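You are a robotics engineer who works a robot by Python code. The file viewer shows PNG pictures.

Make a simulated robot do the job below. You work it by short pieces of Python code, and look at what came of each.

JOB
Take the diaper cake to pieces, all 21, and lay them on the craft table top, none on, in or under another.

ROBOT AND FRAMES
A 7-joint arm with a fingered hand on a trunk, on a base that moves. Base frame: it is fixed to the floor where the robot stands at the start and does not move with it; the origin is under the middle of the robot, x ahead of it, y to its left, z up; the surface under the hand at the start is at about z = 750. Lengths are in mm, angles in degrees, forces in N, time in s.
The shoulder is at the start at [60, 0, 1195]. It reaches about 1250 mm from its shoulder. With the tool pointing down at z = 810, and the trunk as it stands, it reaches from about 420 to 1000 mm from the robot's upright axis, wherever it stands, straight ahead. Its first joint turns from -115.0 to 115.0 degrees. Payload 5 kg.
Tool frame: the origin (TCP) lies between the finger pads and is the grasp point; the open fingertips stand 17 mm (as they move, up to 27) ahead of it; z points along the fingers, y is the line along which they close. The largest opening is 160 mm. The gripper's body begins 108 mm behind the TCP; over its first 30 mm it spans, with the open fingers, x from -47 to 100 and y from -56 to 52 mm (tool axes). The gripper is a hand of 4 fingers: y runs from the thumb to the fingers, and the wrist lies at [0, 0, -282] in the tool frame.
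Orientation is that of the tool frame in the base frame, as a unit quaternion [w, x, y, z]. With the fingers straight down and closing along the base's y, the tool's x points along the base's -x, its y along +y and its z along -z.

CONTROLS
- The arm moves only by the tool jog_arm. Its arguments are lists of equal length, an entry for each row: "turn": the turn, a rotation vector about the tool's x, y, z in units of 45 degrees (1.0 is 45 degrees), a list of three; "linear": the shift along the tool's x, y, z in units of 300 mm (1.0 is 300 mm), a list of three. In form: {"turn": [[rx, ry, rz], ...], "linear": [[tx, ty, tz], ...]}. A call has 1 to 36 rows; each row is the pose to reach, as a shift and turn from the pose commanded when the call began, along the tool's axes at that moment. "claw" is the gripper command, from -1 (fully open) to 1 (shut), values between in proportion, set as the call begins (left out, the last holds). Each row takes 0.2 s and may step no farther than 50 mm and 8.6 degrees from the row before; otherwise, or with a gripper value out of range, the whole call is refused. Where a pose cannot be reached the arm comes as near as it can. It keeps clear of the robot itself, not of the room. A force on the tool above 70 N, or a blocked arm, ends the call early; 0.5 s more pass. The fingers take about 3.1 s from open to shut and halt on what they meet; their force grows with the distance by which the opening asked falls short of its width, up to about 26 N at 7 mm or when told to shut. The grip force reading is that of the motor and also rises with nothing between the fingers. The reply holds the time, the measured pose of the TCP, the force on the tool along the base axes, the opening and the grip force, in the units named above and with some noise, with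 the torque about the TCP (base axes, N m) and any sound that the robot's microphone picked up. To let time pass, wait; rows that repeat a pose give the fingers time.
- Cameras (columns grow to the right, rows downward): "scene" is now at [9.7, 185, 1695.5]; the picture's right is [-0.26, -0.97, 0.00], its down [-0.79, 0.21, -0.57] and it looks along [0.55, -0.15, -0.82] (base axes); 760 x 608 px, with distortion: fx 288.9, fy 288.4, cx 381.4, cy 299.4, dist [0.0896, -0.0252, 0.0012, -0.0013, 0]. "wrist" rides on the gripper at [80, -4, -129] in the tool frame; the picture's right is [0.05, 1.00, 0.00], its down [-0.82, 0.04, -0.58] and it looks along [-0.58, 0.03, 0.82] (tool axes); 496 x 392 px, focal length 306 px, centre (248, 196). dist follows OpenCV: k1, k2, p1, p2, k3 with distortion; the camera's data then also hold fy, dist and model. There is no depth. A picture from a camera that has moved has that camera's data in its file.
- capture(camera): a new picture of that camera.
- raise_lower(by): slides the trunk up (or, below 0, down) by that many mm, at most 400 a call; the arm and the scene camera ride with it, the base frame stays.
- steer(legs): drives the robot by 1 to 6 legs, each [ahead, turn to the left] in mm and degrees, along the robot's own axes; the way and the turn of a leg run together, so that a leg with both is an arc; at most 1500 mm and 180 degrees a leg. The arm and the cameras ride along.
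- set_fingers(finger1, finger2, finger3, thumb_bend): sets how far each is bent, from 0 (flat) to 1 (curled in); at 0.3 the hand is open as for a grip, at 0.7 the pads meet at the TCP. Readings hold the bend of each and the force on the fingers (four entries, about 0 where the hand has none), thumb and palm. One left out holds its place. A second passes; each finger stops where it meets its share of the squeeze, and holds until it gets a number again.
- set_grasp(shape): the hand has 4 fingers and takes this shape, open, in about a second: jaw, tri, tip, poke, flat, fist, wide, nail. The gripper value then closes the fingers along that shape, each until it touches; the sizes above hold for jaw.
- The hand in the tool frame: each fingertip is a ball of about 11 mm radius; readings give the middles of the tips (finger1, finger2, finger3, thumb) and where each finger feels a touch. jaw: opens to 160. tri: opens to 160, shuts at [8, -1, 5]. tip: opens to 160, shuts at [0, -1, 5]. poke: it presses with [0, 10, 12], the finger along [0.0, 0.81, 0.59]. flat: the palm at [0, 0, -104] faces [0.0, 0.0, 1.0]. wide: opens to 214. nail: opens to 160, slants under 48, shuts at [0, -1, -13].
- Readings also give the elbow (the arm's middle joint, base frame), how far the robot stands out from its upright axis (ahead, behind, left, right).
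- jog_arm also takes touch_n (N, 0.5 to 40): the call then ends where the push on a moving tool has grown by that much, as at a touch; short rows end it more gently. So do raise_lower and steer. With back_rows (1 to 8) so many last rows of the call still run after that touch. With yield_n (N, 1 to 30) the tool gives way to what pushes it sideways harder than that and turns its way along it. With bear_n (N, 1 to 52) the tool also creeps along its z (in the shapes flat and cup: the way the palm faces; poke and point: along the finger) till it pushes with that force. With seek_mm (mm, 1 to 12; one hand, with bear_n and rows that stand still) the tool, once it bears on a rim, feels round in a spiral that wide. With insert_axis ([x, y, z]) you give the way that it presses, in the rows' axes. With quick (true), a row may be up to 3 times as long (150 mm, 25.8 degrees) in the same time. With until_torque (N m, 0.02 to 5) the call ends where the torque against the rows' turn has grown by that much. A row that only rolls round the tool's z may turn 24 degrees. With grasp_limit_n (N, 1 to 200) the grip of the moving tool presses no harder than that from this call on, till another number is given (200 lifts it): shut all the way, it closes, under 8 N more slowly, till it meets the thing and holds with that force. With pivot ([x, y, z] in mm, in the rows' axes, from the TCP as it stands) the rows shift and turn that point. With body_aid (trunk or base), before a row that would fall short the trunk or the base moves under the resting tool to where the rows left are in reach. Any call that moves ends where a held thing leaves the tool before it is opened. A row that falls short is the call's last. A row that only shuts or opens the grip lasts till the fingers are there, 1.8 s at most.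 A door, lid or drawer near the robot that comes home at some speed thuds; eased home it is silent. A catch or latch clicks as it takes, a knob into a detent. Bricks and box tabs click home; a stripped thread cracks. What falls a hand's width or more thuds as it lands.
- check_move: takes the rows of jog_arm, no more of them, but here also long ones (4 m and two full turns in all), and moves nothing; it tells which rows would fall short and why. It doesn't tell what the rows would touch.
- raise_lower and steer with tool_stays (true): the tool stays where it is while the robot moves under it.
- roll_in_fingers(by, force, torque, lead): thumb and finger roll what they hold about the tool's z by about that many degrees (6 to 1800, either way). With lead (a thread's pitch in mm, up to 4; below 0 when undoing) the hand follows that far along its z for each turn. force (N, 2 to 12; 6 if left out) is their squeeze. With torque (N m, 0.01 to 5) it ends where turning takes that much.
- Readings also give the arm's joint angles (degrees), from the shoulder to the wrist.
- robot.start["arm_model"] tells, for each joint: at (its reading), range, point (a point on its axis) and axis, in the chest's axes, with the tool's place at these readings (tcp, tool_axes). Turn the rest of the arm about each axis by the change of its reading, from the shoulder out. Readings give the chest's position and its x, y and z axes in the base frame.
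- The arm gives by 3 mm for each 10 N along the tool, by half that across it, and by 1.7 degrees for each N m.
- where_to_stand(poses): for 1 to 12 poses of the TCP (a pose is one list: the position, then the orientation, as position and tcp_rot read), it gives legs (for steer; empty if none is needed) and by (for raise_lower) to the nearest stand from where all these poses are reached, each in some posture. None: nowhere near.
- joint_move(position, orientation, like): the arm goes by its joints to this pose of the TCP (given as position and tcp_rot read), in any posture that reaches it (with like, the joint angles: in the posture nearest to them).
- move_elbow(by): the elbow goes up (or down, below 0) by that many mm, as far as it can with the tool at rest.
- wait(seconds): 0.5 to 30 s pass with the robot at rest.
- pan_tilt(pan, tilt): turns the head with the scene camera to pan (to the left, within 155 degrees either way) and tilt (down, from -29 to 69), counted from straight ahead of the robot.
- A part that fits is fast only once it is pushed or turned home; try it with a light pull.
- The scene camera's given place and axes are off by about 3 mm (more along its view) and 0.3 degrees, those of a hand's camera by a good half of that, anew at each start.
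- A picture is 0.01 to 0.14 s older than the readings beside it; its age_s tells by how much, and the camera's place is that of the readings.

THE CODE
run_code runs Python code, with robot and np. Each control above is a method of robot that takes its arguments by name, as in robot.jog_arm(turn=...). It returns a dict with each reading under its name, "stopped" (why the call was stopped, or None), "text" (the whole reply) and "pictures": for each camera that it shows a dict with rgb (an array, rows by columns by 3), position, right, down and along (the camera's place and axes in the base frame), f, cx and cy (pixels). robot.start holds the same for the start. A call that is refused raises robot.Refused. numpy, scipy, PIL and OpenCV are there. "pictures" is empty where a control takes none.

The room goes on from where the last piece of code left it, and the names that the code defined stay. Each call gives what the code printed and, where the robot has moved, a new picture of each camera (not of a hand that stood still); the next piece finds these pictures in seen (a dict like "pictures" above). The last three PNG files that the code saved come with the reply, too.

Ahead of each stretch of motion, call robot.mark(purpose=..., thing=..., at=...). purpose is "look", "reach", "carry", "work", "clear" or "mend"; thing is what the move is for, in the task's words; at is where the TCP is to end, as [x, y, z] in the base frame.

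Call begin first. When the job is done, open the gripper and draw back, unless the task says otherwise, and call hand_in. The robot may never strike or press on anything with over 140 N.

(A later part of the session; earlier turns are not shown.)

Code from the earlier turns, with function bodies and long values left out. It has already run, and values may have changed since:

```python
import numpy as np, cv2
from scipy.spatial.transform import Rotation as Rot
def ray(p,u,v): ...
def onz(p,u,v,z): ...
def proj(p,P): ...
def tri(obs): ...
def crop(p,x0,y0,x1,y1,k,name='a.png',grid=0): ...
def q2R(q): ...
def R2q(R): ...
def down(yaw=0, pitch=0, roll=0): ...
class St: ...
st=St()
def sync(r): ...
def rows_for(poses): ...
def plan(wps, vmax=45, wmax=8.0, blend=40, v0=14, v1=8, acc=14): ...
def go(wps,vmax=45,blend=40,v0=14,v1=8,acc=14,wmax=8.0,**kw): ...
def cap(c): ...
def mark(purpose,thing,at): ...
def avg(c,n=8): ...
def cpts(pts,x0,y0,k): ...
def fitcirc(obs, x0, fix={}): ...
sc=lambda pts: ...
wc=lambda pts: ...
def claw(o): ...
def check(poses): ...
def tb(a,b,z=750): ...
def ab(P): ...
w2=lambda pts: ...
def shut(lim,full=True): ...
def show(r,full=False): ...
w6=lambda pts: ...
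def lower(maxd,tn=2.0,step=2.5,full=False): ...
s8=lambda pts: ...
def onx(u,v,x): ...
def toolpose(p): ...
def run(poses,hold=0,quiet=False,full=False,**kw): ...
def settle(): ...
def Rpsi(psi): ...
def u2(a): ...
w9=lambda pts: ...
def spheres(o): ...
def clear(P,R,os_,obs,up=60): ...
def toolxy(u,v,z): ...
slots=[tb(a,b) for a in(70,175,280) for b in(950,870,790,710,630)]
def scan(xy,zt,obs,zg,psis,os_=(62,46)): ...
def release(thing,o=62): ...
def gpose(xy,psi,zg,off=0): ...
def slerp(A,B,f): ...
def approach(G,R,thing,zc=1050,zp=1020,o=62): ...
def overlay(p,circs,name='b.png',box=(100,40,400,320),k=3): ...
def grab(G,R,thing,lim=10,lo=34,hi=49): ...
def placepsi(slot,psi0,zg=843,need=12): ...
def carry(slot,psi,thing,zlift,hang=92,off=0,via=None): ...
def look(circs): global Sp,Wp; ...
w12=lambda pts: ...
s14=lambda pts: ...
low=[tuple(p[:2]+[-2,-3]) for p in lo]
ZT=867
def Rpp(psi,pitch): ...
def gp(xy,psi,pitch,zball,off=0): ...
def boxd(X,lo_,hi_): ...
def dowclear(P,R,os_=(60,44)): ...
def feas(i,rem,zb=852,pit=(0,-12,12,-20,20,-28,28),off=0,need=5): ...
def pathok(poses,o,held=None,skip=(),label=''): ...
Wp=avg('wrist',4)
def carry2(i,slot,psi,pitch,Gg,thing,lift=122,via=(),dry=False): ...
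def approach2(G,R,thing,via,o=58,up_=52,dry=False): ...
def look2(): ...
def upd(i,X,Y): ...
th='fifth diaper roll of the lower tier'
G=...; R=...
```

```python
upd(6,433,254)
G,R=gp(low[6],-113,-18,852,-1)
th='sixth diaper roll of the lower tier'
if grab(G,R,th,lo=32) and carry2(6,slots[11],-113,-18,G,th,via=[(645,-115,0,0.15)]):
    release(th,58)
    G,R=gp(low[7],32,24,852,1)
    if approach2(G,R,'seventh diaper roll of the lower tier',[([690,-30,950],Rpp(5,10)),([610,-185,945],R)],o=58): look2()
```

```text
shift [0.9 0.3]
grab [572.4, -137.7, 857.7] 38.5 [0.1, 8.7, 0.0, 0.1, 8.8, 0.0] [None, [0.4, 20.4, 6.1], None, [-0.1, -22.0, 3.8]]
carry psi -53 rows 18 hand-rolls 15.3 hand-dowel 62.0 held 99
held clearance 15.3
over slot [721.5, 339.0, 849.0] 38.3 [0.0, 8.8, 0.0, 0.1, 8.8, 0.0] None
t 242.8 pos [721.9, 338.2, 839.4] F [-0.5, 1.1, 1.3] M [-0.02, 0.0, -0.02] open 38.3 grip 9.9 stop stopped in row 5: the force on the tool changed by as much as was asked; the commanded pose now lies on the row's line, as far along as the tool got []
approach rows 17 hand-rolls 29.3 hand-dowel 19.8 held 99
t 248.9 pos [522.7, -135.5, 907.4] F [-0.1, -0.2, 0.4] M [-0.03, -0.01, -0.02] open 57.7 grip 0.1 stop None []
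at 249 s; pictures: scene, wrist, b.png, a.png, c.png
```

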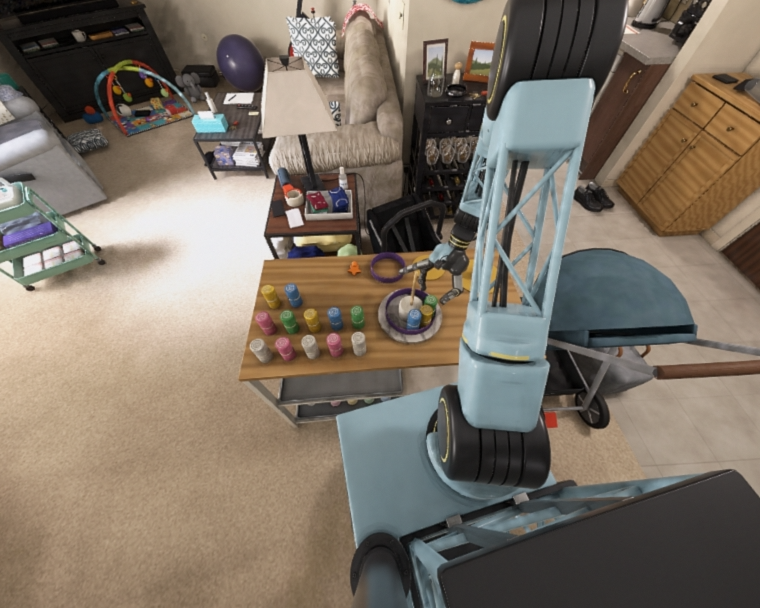

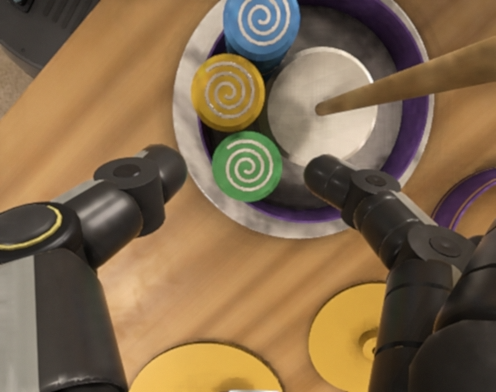

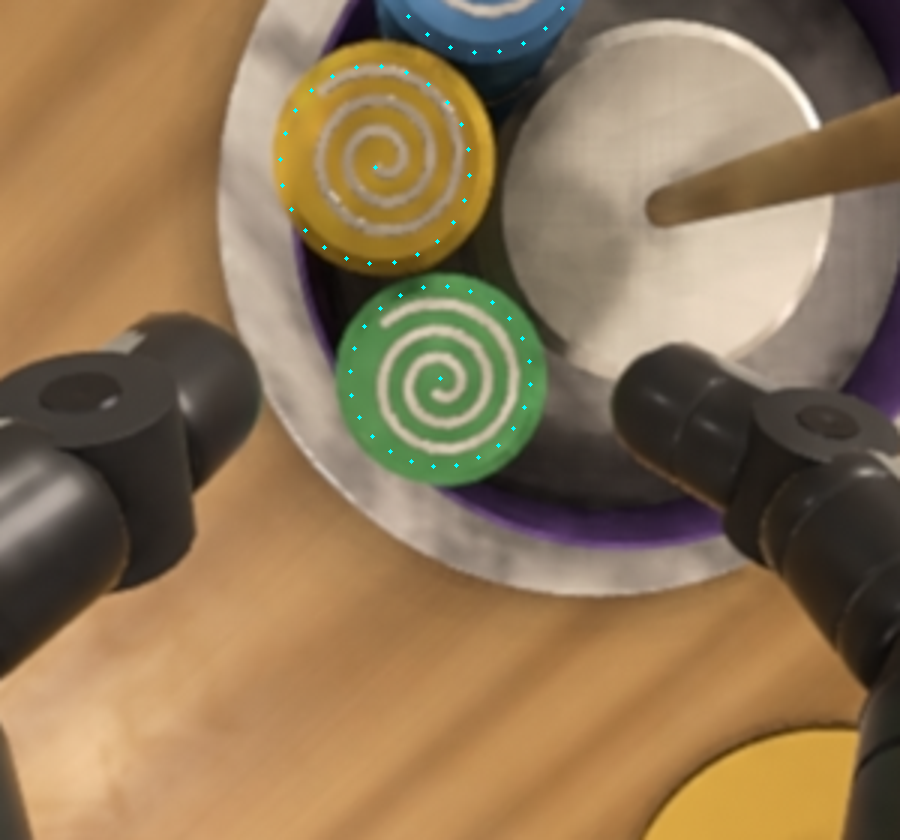

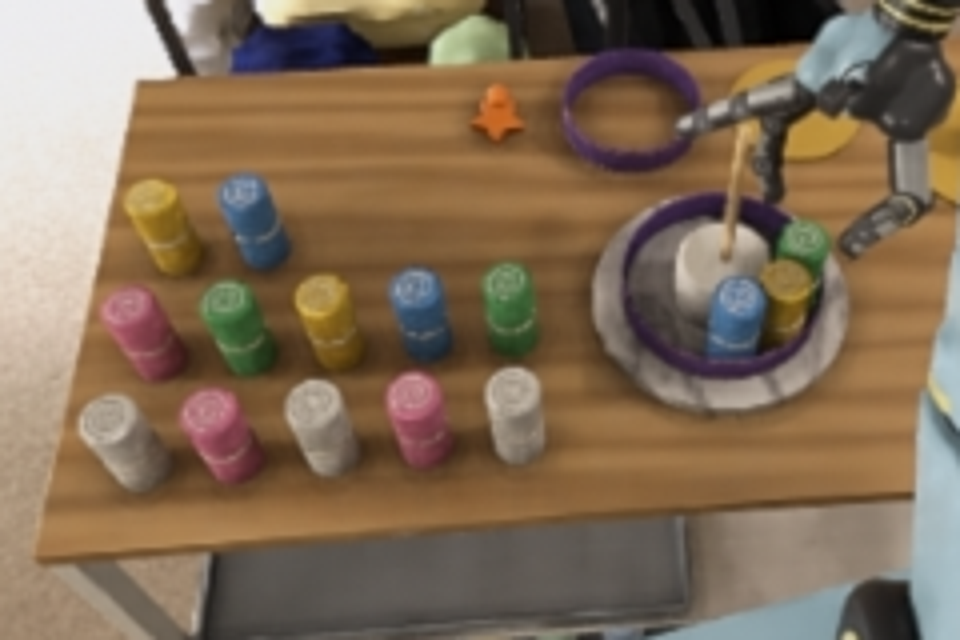

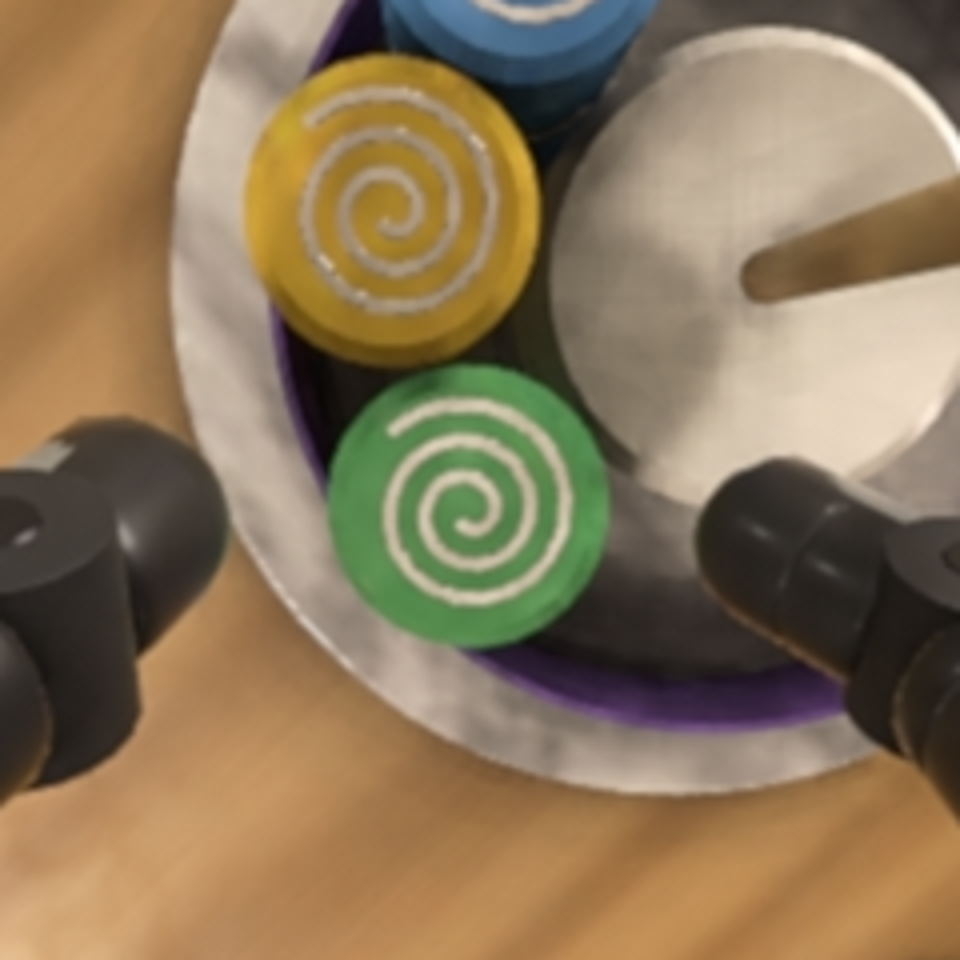

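```python
W20=Wp
upd(8,385,163)
th='seventh diaper roll of the lower tier'
if grab(G,R,th,lo=32) and carry2(7,slots[12],32,24,G,th,via=[(600,-165,0,0.05),(675,-70,0,0.3)]):
    release(th,58)
    G,R=gp(low[8],-12,18,852,1)
    approach2(G,R,'eighth diaper roll of the lower tier',[([610,40,1075],Rpp(0,20)),(np.r_[G[:2]+[0,-8],1060],R)],o=58,dry=True)
    approach2(G,R,'eighth diaper roll of the lower tier',[([680,-50,950],Rpp(5,20)),([590,-185,950],R)],o=58,dry=True)
```

```text
shift [1.2 1.7]
grab [524.7, -136.6, 855.3] 39.5 [0.0, 8.0, 0.1, 0.1, 8.0, 0.0] [None, [-1.5, 19.9, 5.2], None, [0.7, -23.2, 4.0]]
carry psi 32 rows 17 hand-rolls 24.7 hand-dowel 58.8 held 99
held clearance 17.6
over slot [703.7, 257.4, 848.1] 39.5 [0.1, 8.9, 0.0, 0.0, 9.0, 0.0] None
t 258.2 pos [705.2, 256.6, 836.9] F [-0.1, 0.1, 0.5] M [0.03, -0.01, -0.01] open 39.6 grip 10.4 stop stopped in row 6: the force on the tool changed by as much as was asked; the commanded pose now lies on the row's line, as far along as the tool got []
approach rows 17 hand-rolls 29.3 hand-dowel 18.4 held 99
approach rows 16 hand-rolls 29.3 hand-dowel 17.2 held 99
at 260 s; pictures: scene, wrist
```

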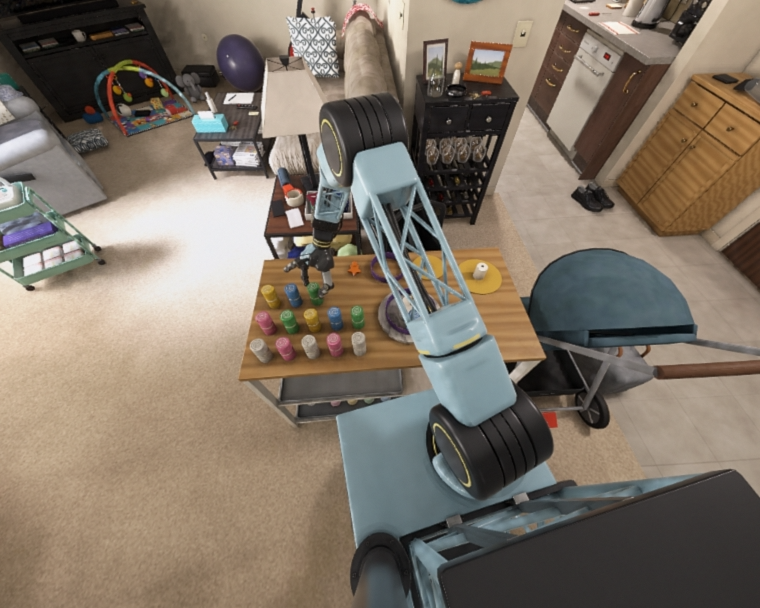

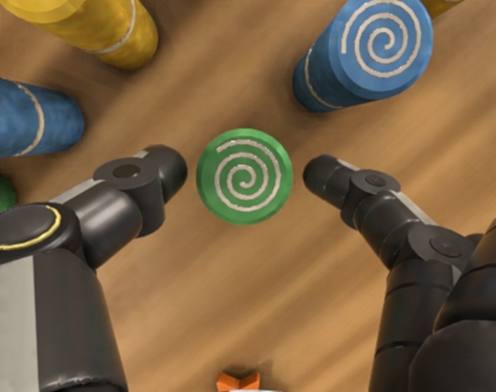

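```python
G,R=gp(low[8],-14,20,852,1)
if approach2(G,R,'eighth diaper roll of the lower tier',[([680,-50,950],Rpp(5,22)),([590,-190,950],R)],o=58): look2()
```

```text
approach rows 17 hand-rolls 29.3 hand-dowel 16.5 held 99
t 264.1 pos [488.0, -107.2, 908.3] F [0.2, 0.7, 0.2] M [0.01, 0.0, 0.0] open 57.9 grip 0.0 stop None []
at 264 s; pictures: scene, wrist, b.png, a.png, c.png
```

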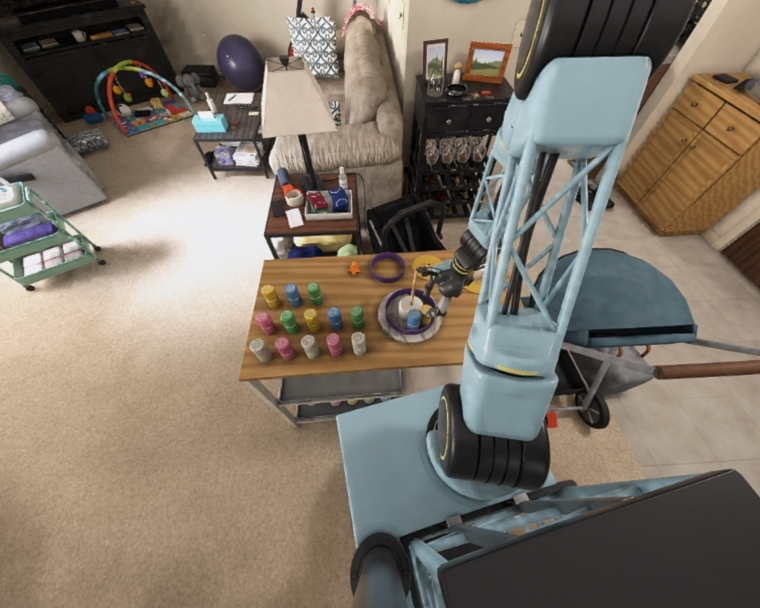

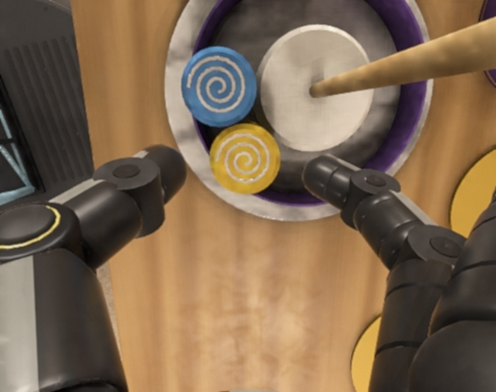

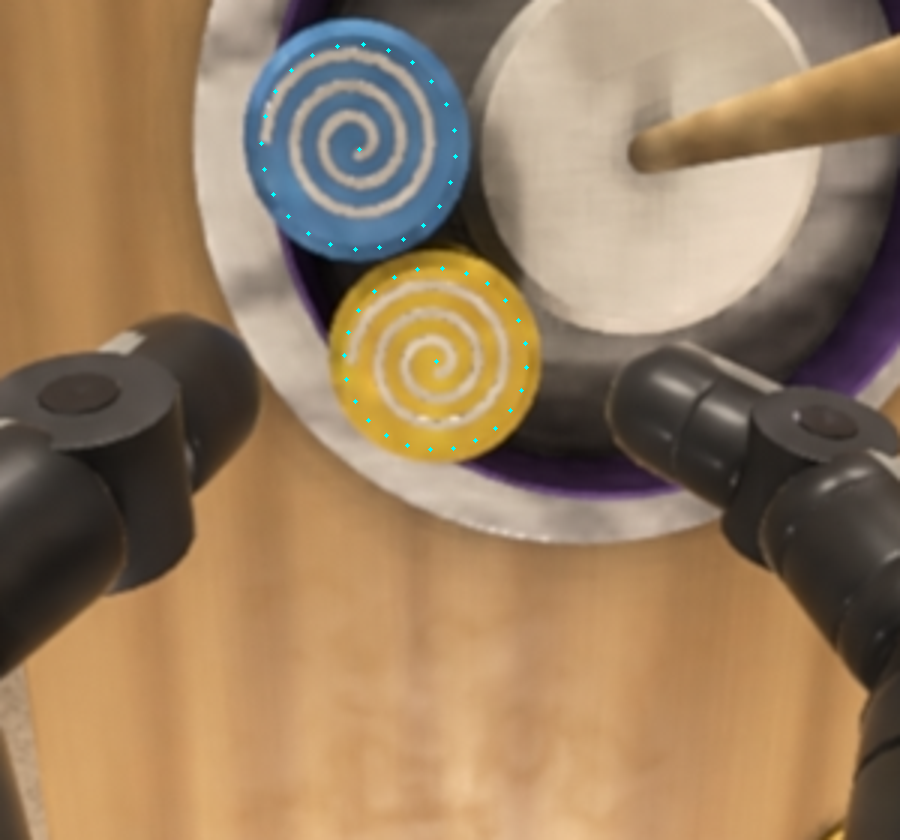

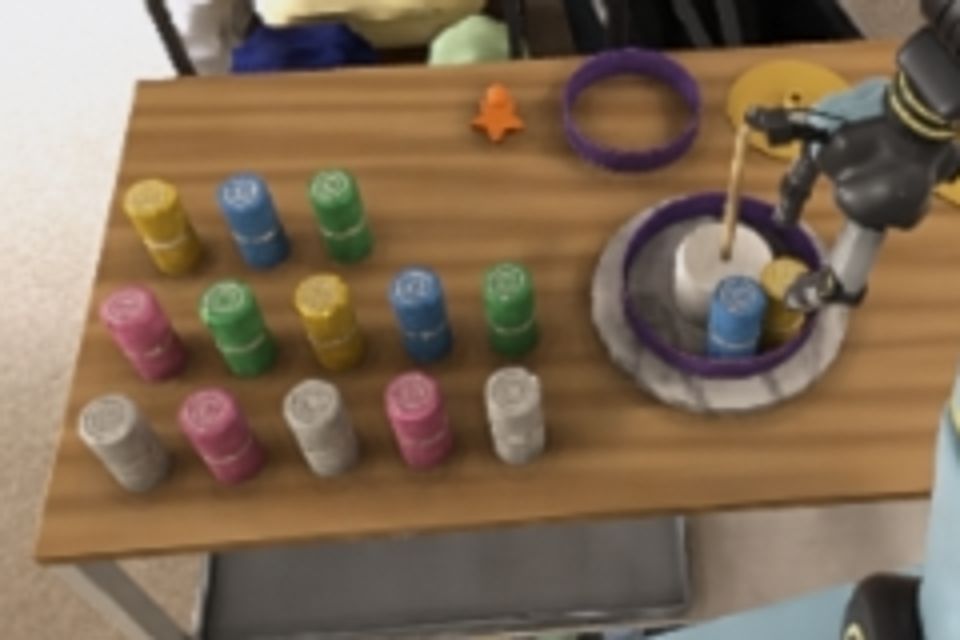

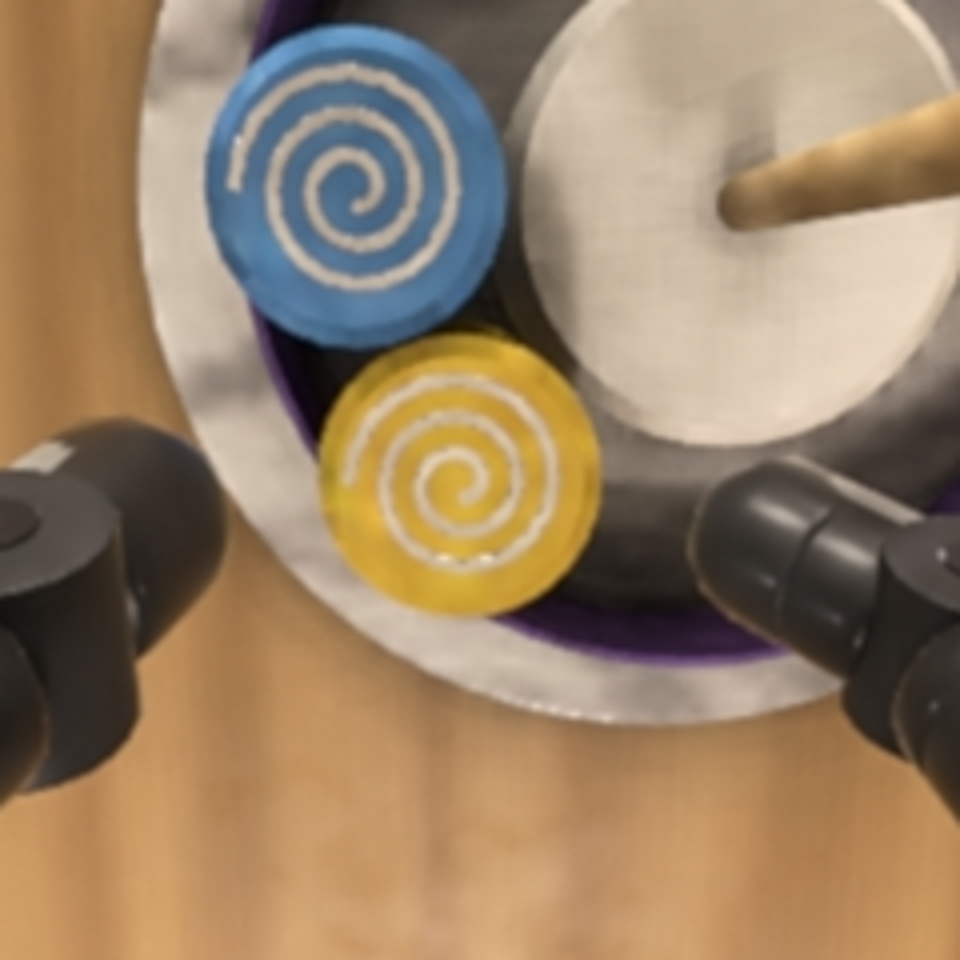

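```python
W21=Wp
upd(0,357,144)
th='eighth diaper roll of the lower tier'
if grab(G,R,th,lo=32) and carry2(8,slots[13],-14,20,G,th,lift=272,via=[(580,10,0,0.4)]):
    release(th,58)
    G,R=gp(low[0],45,-14,852,0)
    if approach2(G,R,'last diaper roll of the lower tier',[([520,70,950],Rpp(35,-10))],o=58): look2()
```

```text
shift [-0.1  1. ]
grab [488.3, -107.9, 856.6] 39.8 [0.0, 9.2, 0.0, 0.1, 9.2, 0.0] [None, [-0.2, 20.0, 5.7], None, [-0.1, -22.9, 3.3]]
carry psi -14 rows 18 hand-rolls 27.8 hand-dowel 32.4 held 99
held clearance 29.8
over slot [688.4, 175.8, 848.9] 39.5 [0.1, 8.2, 0.0, 0.0, 8.2, 0.0] None
t 273.9 pos [688.2, 177.4, 839.4] F [-1.2, 0.3, 1.1] M [-0.03, 0.05, -0.02] open 39.5 grip 9.7 stop stopped in row 5: the force on the tool changed by as much as was asked; the commanded pose now lies on the row's line, as far along as the tool got []
approach rows 13 hand-rolls 29.4 hand-dowel 28.2 held 99
t 278.9 pos [481.1, -57.7, 905.4] F [-0.2, -0.1, -0.1] M [0.04, 0.0, 0.04] open 58.8 grip 0.1 stop None []
at 279 s; pictures: scene, wrist, b.png, a.png, c.png
```

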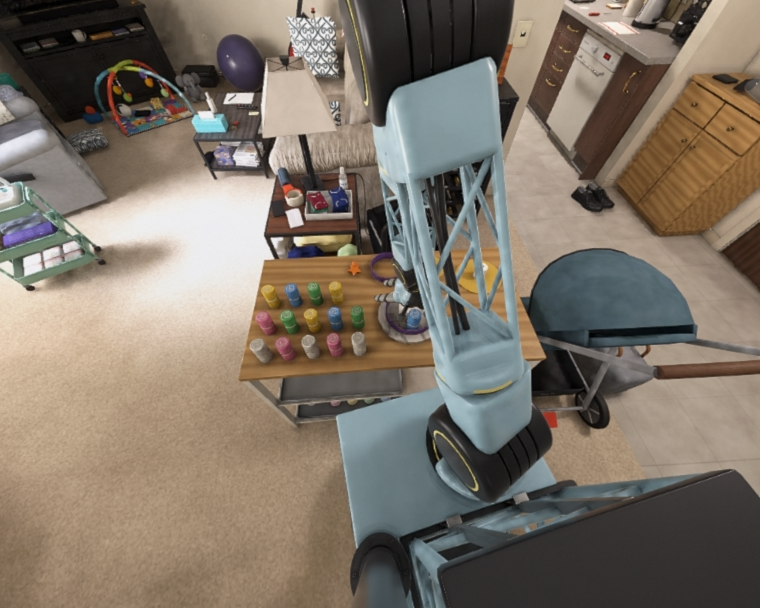

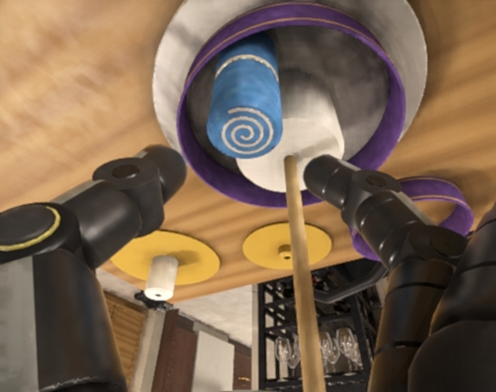

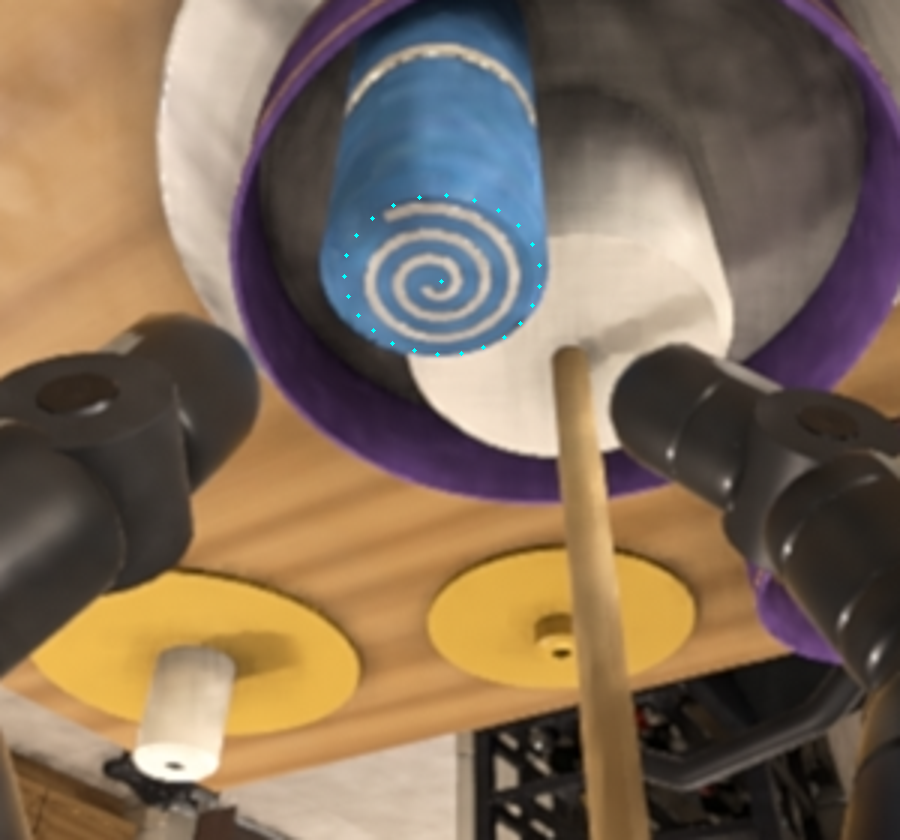

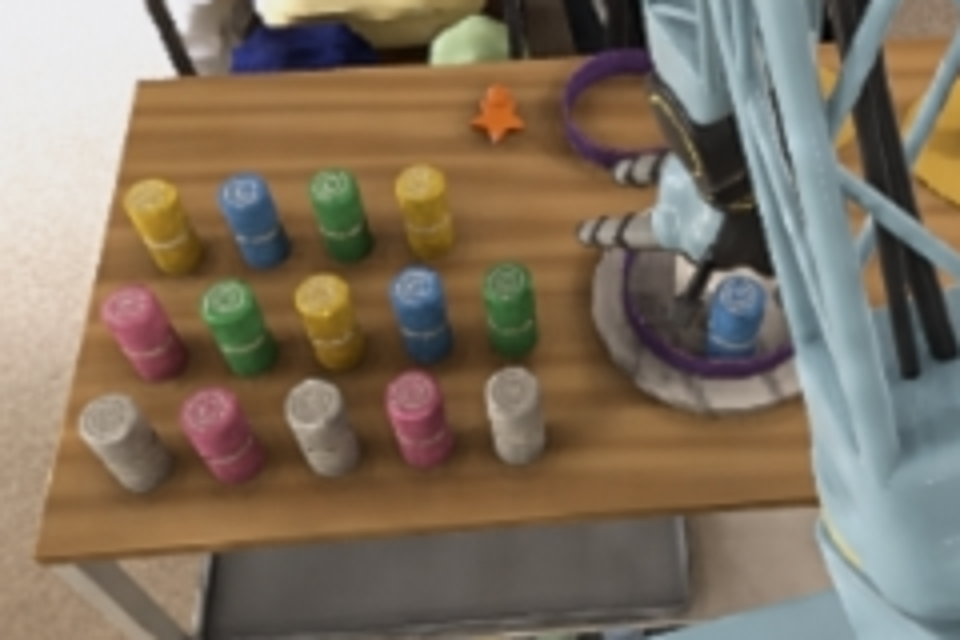

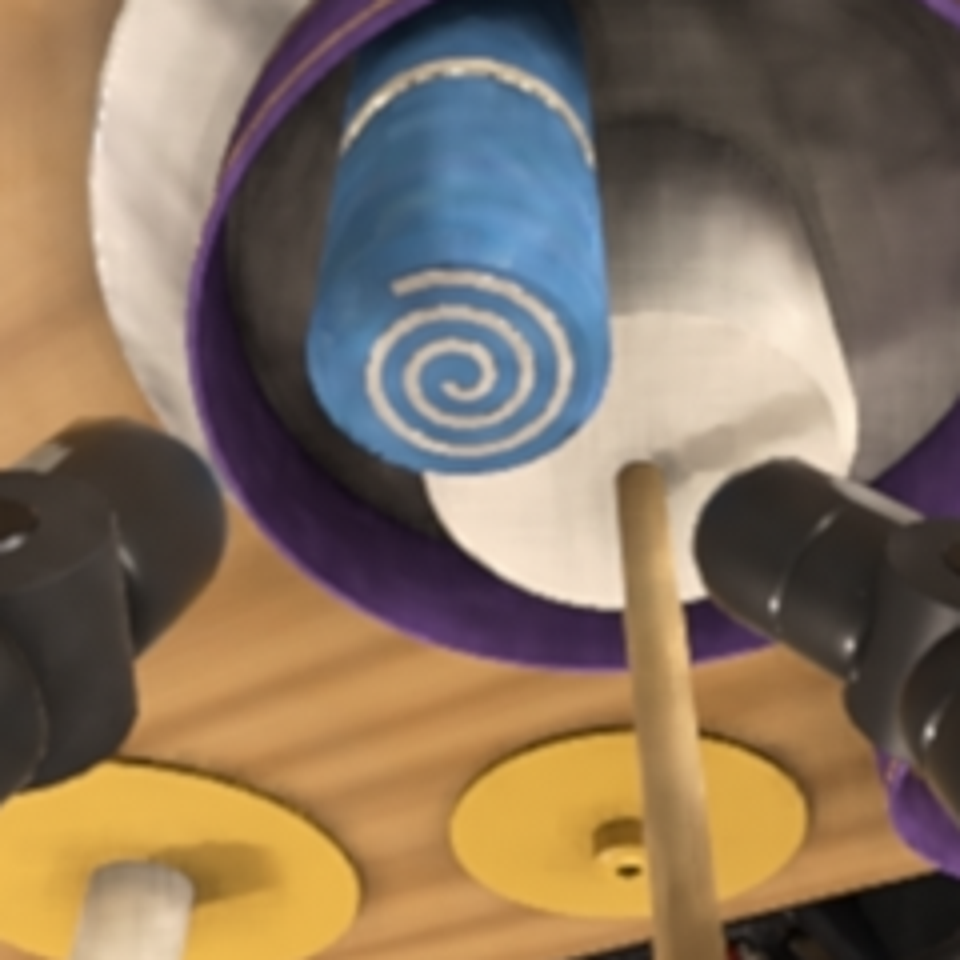

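```python
W22=Wp
upd(0,436,281)
G,R=gp(low[0],45,-14,852,0)
th='last diaper roll of the lower tier'
if grab(G,R,th,lo=32) and carry2(0,slots[14],45,-14,G,th,via=[(510,20,0,0.3)]):
    release(th,58)
crop(W22,140,0,440,230,4,'b.png')
S23=avg('scene',8);crop(S23,370,255,455,350,11,'a.png')
```

```text
shift [-0.7 -0.8]
grab [483.7, -58.3, 858.0] 39.3 [0.1, 9.3, 0.1, 0.0, 9.4, 0.1] [None, [0.9, 19.4, 5.9], None, [-1.4, -23.0, 3.6]]
carry psi 25 rows 12 hand-rolls 17.9 hand-dowel 60.1 held 99
held clearance 34.6
over slot [676.1, 102.9, 848.8] 38.8 [0.0, 9.0, 0.0, 0.1, 9.1, 0.1] None
t 287.4 pos [674.2, 103.3, 840.4] F [-0.2, -0.3, -0.1] M [-0.02, 0.0, 0.0] open 38.8 grip 9.8 stop stopped in row 5: the force on the tool changed by as much as was asked; the commanded pose now lies on the row's line, as far along as the tool got []
at 289 s; pictures: scene, wrist, b.png, a.png
```

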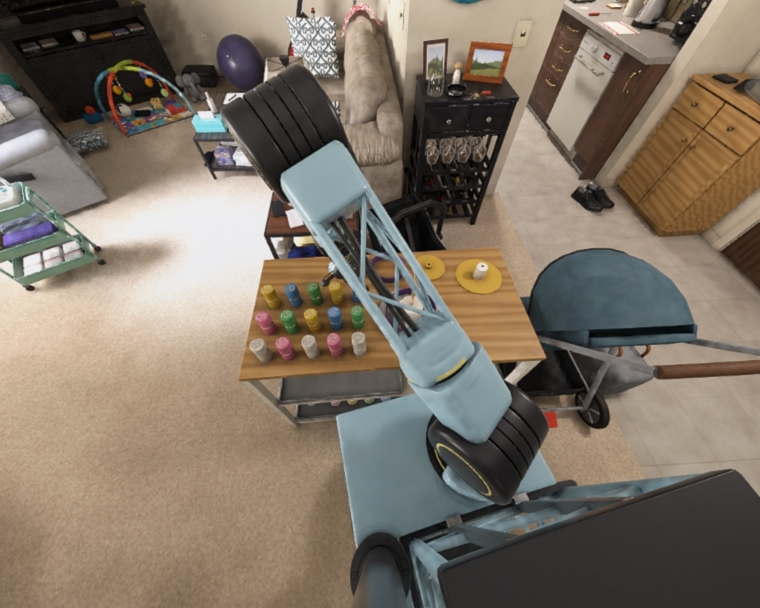

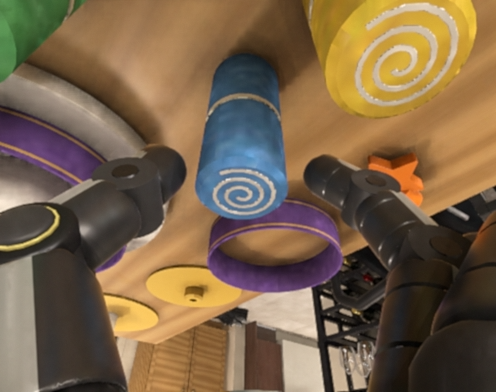

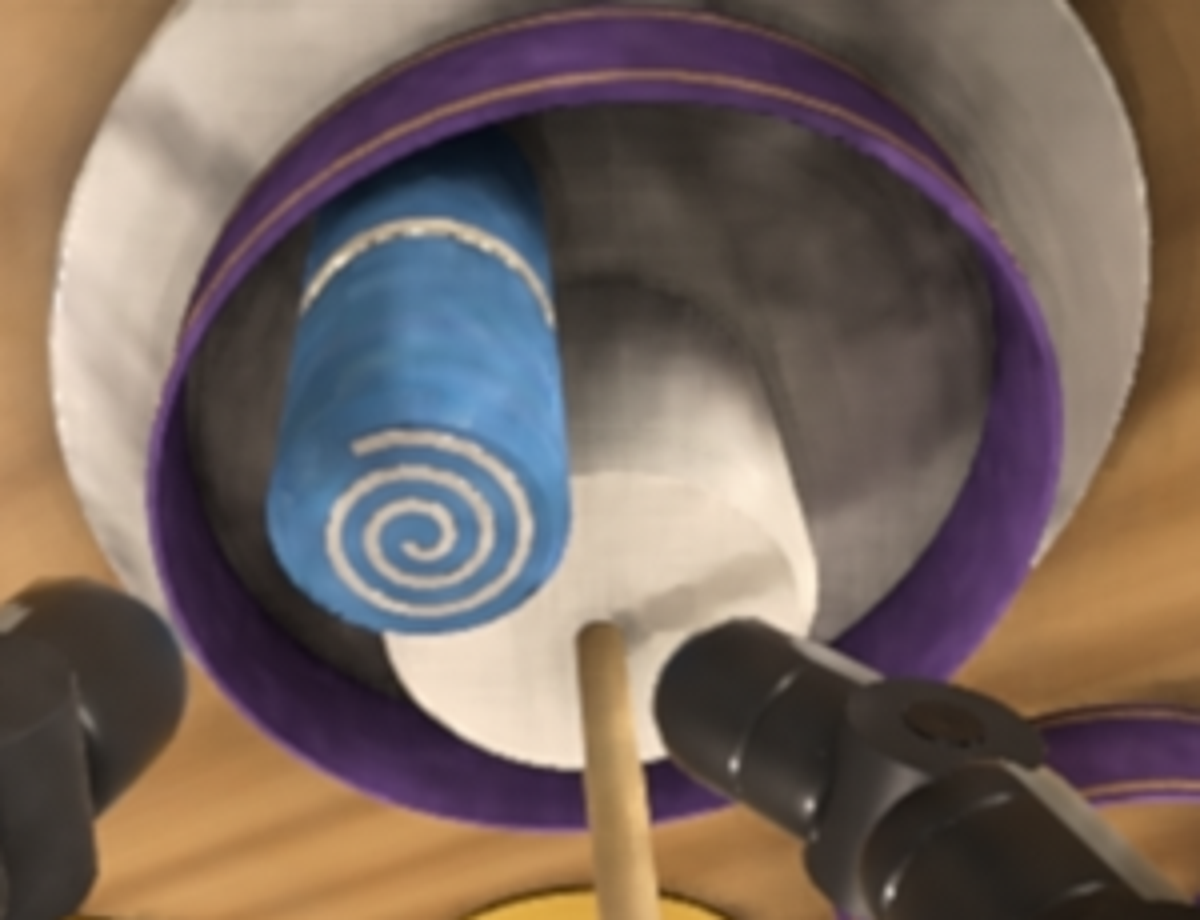

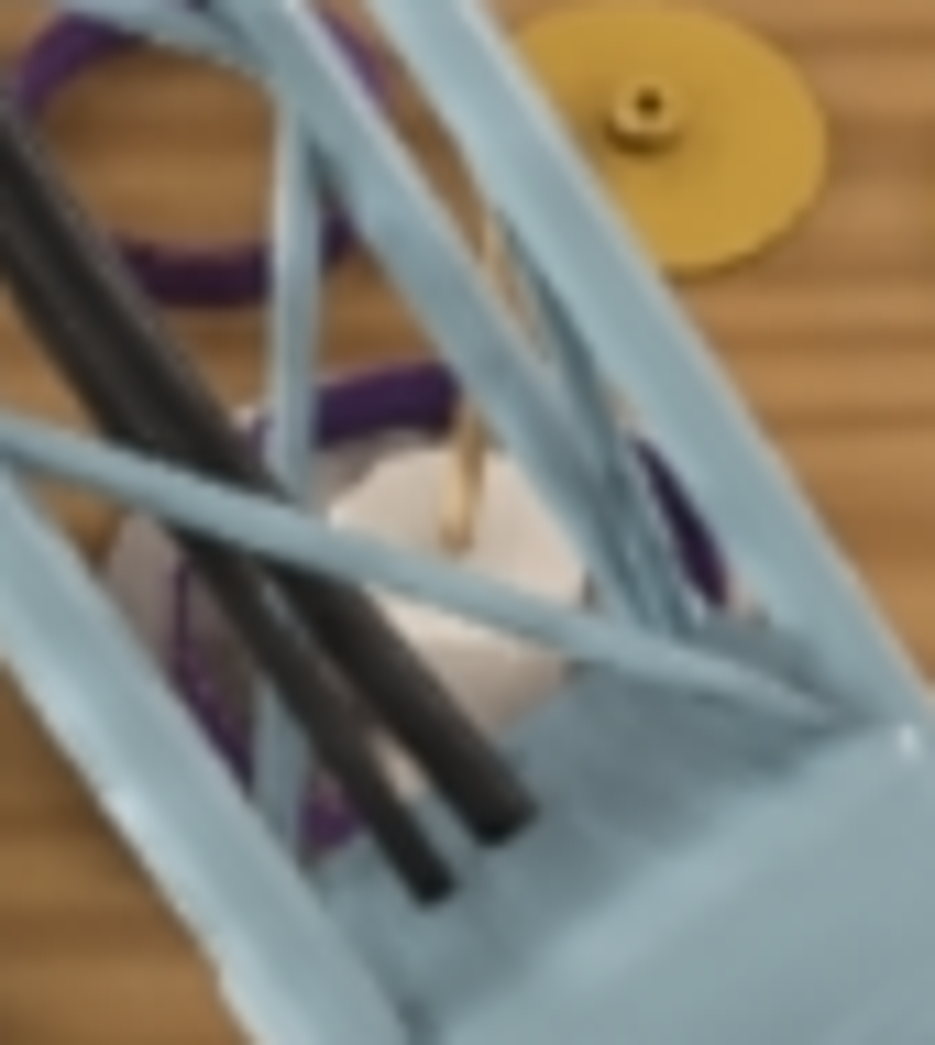

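```python
w22=lambda pts:cpts(pts,140,0,4)
ov=lambda pts:cpts(pts,100,40,3)
print('ring top outer',fitcirc([(W22,w22([(1063,430),(148,490),(560,831),(300,760),(1000,620),(200,670)])),(W21,ov([(590,498),(480,475),(330,345),(283,255)])),(W20,ov([(630,549),(480,510),(300,280)]))],[546,-73,800,95]))
for z in (798,801,804): print(z,fitcirc([(W22,w22([(1063,430),(148,490),(560,831),(300,760),(1000,620),(200,670)]))],[546,-73,z,95],{2:z}))
print('inner bottom',fitcirc([(W22,w22([(993,340),(186,420),(260,620),(390,700),(900,595),(970,470)]))],[546,-73,766,92],{2:766}))
print('core top',fitcirc([(W22,w22([(795,590),(570,771),(385,640),(430,715),(640,472),(740,510)])),(W21,ov([(482,150),(650,334),(820,150),(530,280),(770,280)]))],[546,-73,828,40]))
print('core bottom',fitcirc([(W22,w22([(600,272),(700,295),(765,365)]))],[546,-73,766,43],{2:766}))
print('plate',fitcirc([(W22,w22([(48,330),(1152,250),(180,5),(1070,5),(100,560),(1090,480)]))],[546,-73,765,120],{2:765}))
print(tri([(W22,*w22([(600,632)])[0]),(W21,*ov([(648,152)])[0]),(W20,*ov([(665,207)])[0])]))
```

```text
ring top outer (array([546.6, -72.4, 803.8,  93.1]), np.float64(0.82))
798 (array([549.4, -74.6, 798. ,  96.3]), np.float64(0.55))
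801 (array([547.3, -73.4, 801. ,  94.9]), np.float64(0.55))
804 (array([545.2, -72.1, 804. ,  93.6]), np.float64(0.54))
inner bottom (array([548.9, -74.5, 766. ,  92.2]), np.float64(1.16))
core top (array([549. , -75.6, 823.8,  40.9]), np.float64(0.91))
core bottom (array([545.4, -69.5, 766. ,  42.5]), np.float64(0.0))
plate (array([546.5, -73.3, 765. , 122.3]), np.float64(0.55))
(array([547.5, -71.6, 826.1]), [array([1.5, 0.5]), array([-1. ,  0.3]), array([-1. ,  0.7])])
at 289 s; pictures: none, as the robot has not moved
```

```python
C=np.array([546.5,-73.0])
R=Rpsi(-100)*Rot.from_euler('x',12,degrees=True)
G=np.r_[C+(92.8+1.5)*u2(-100),792]-R.apply([0,-1.2,5])
print(G,dowclear(G,R,(18,3)),clear(G,R,(18,),[(*C,42.5,825)]))
ok=approach2(G,R,'lower ribbon ring',[([700,-50,925],Rpp(-35,-8)),([630,-190,900],Rpsi(-85)*Rot.from_euler('x',9,degrees=True))],o=20,up_=42)
if ok:
    look([(*C,94.3,802),(*C,91.3,802),(*C,41,826)]);crop(Wp,100,60,380,280,4,'c.png');show(st.r,True)
```

```text
[ 529.7 -168.   796.6] 20.317363328983596 2.292776700570929
approach rows 20 hand-rolls 40.6 hand-dowel 19.3 held 99
t 293.9 pos [530.9, -168.6, 838.5] F [-0.1, 0.4, 0.2] M [0.02, 0.0, 0.02] open 19.1 grip 0.1 stop None []
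t 293.9 pos [530.9, -168.6, 838.5] F [-0.1, 0.4, 0.2] M [0.02, 0.0, 0.02] open 19.1 grip 0.1 stop None []
   bend [0.01, 0.65, 0.01, 0.65]
   finger forces [0.0, 0.1, 0.0, 0.0, 0.0, 0.0]
   fingertips [[29.9, 125.6, -14.7], [-0.8, 20.3, 6.6], [-30.3, 124.6, -15.0], [0.1, -23.0, 3.9]]
   touch None
   joint angles [6.7, 42.3, -22.6, 125.7, 59.9, 31.3, 19.4]
at 294 s; pictures: scene, wrist, b.png, a.png, c.png
```

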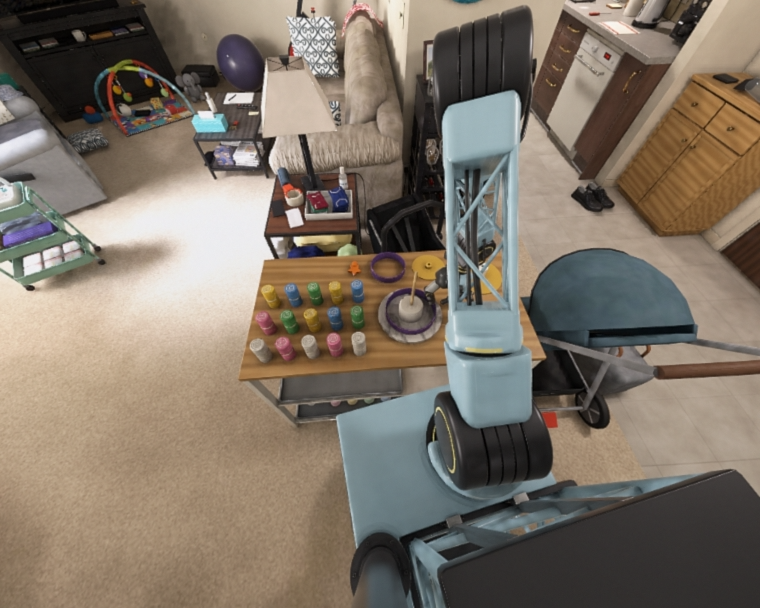

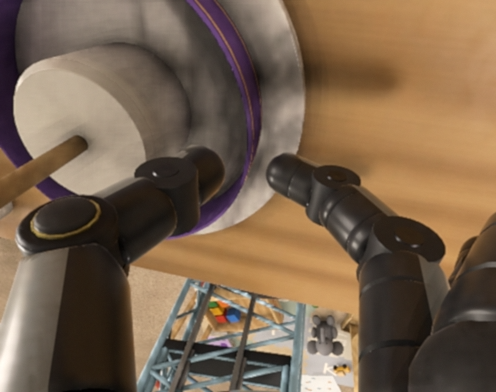

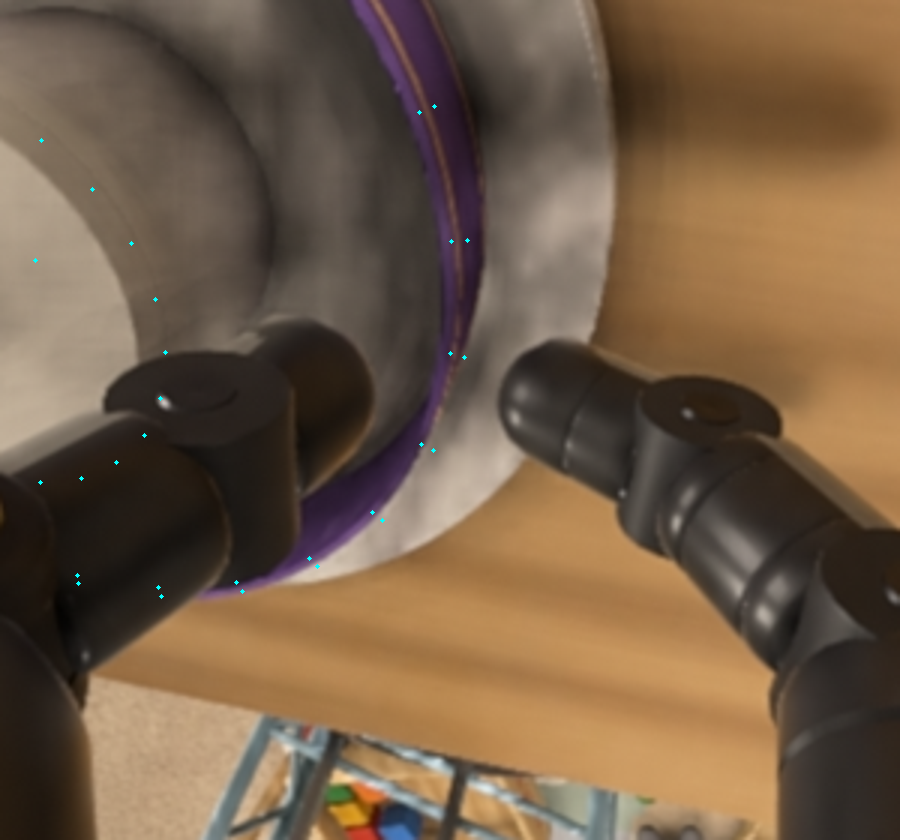

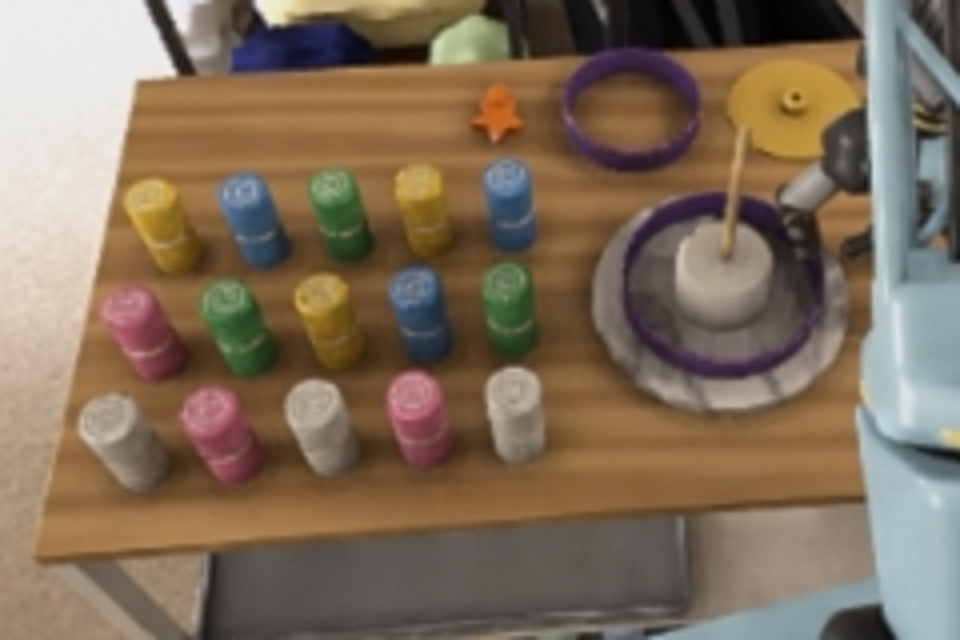

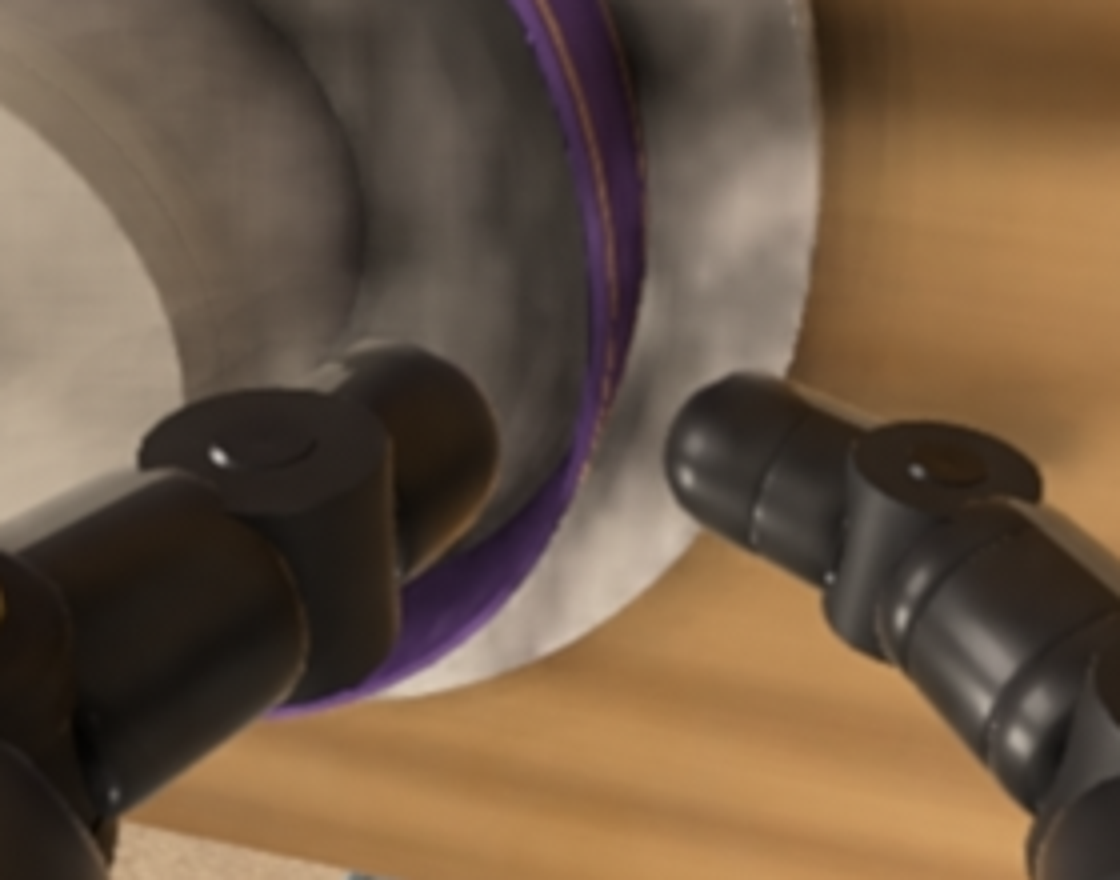

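```python
G2=G+[0,0,-2.5]
st.p=0.4*st.p+0.6*toolpose(cap('wrist'))[0]
mark('reach','lower ribbon ring',G2)
r=go([(G2+[0,0,12],R)],vmax=16,v0=10,v1=6,acc=5,quiet=True)
r=go([(G2,R)],vmax=4,v0=4,v1=3,touch_n=3,full=True)
if not r['stopped'] and max(r['finger forces'])<1:
    r=shut(7)
Wp=avg('wrist',4);crop(Wp,0,0,496,392,2,'c.png')
```

```text
t 296.3 pos [528.3, -169.5, 794.1] F [0.6, 0.4, -0.3] M [0.0, -0.05, 0.01] open 19.1 grip 0.0 stop None []
   bend [0.01, 0.65, 0.01, 0.65]
   finger forces [0.0, 0.1, 0.0, 0.0, 0.0, 0.1]
   fingertips [[29.9, 125.6, -14.7], [-0.8, 20.3, 6.6], [-30.3, 124.6, -15.0], [0.1, -23.0, 3.9]]
   touch None
   joint angles [9.5, 47.1, -19.1, 124.5, 65.5, 28.3, 13.7]
t 297.7 pos [528.2, -169.3, 794.2] F [0.2, 0.2, -0.7] M [0.02, 0.0, 0.0] open 0.0 grip 7.2 stop None ['mean force: [-0.15, 0.11, 0.34]']
   bend [0.05, 0.7, 0.06, 0.7]
   finger forces [0.0, 5.9, 0.0, 0.0, 5.8, 0.0]
   fingertips [[30.7, 120.0, -11.0], [0.1, 11.4, 6.2], [-30.2, 119.8, -11.0], [-0.5, -11.8, 4.4]]
   touch [None, [-0.8, 2.8, 8.8], None, [-0.1, -1.0, 1.7]]
   joint angles [9.5, 47.1, -19.1, 124.5, 65.5, 28.3, 13.7]
at 298 s; pictures: scene, wrist, c.png
```

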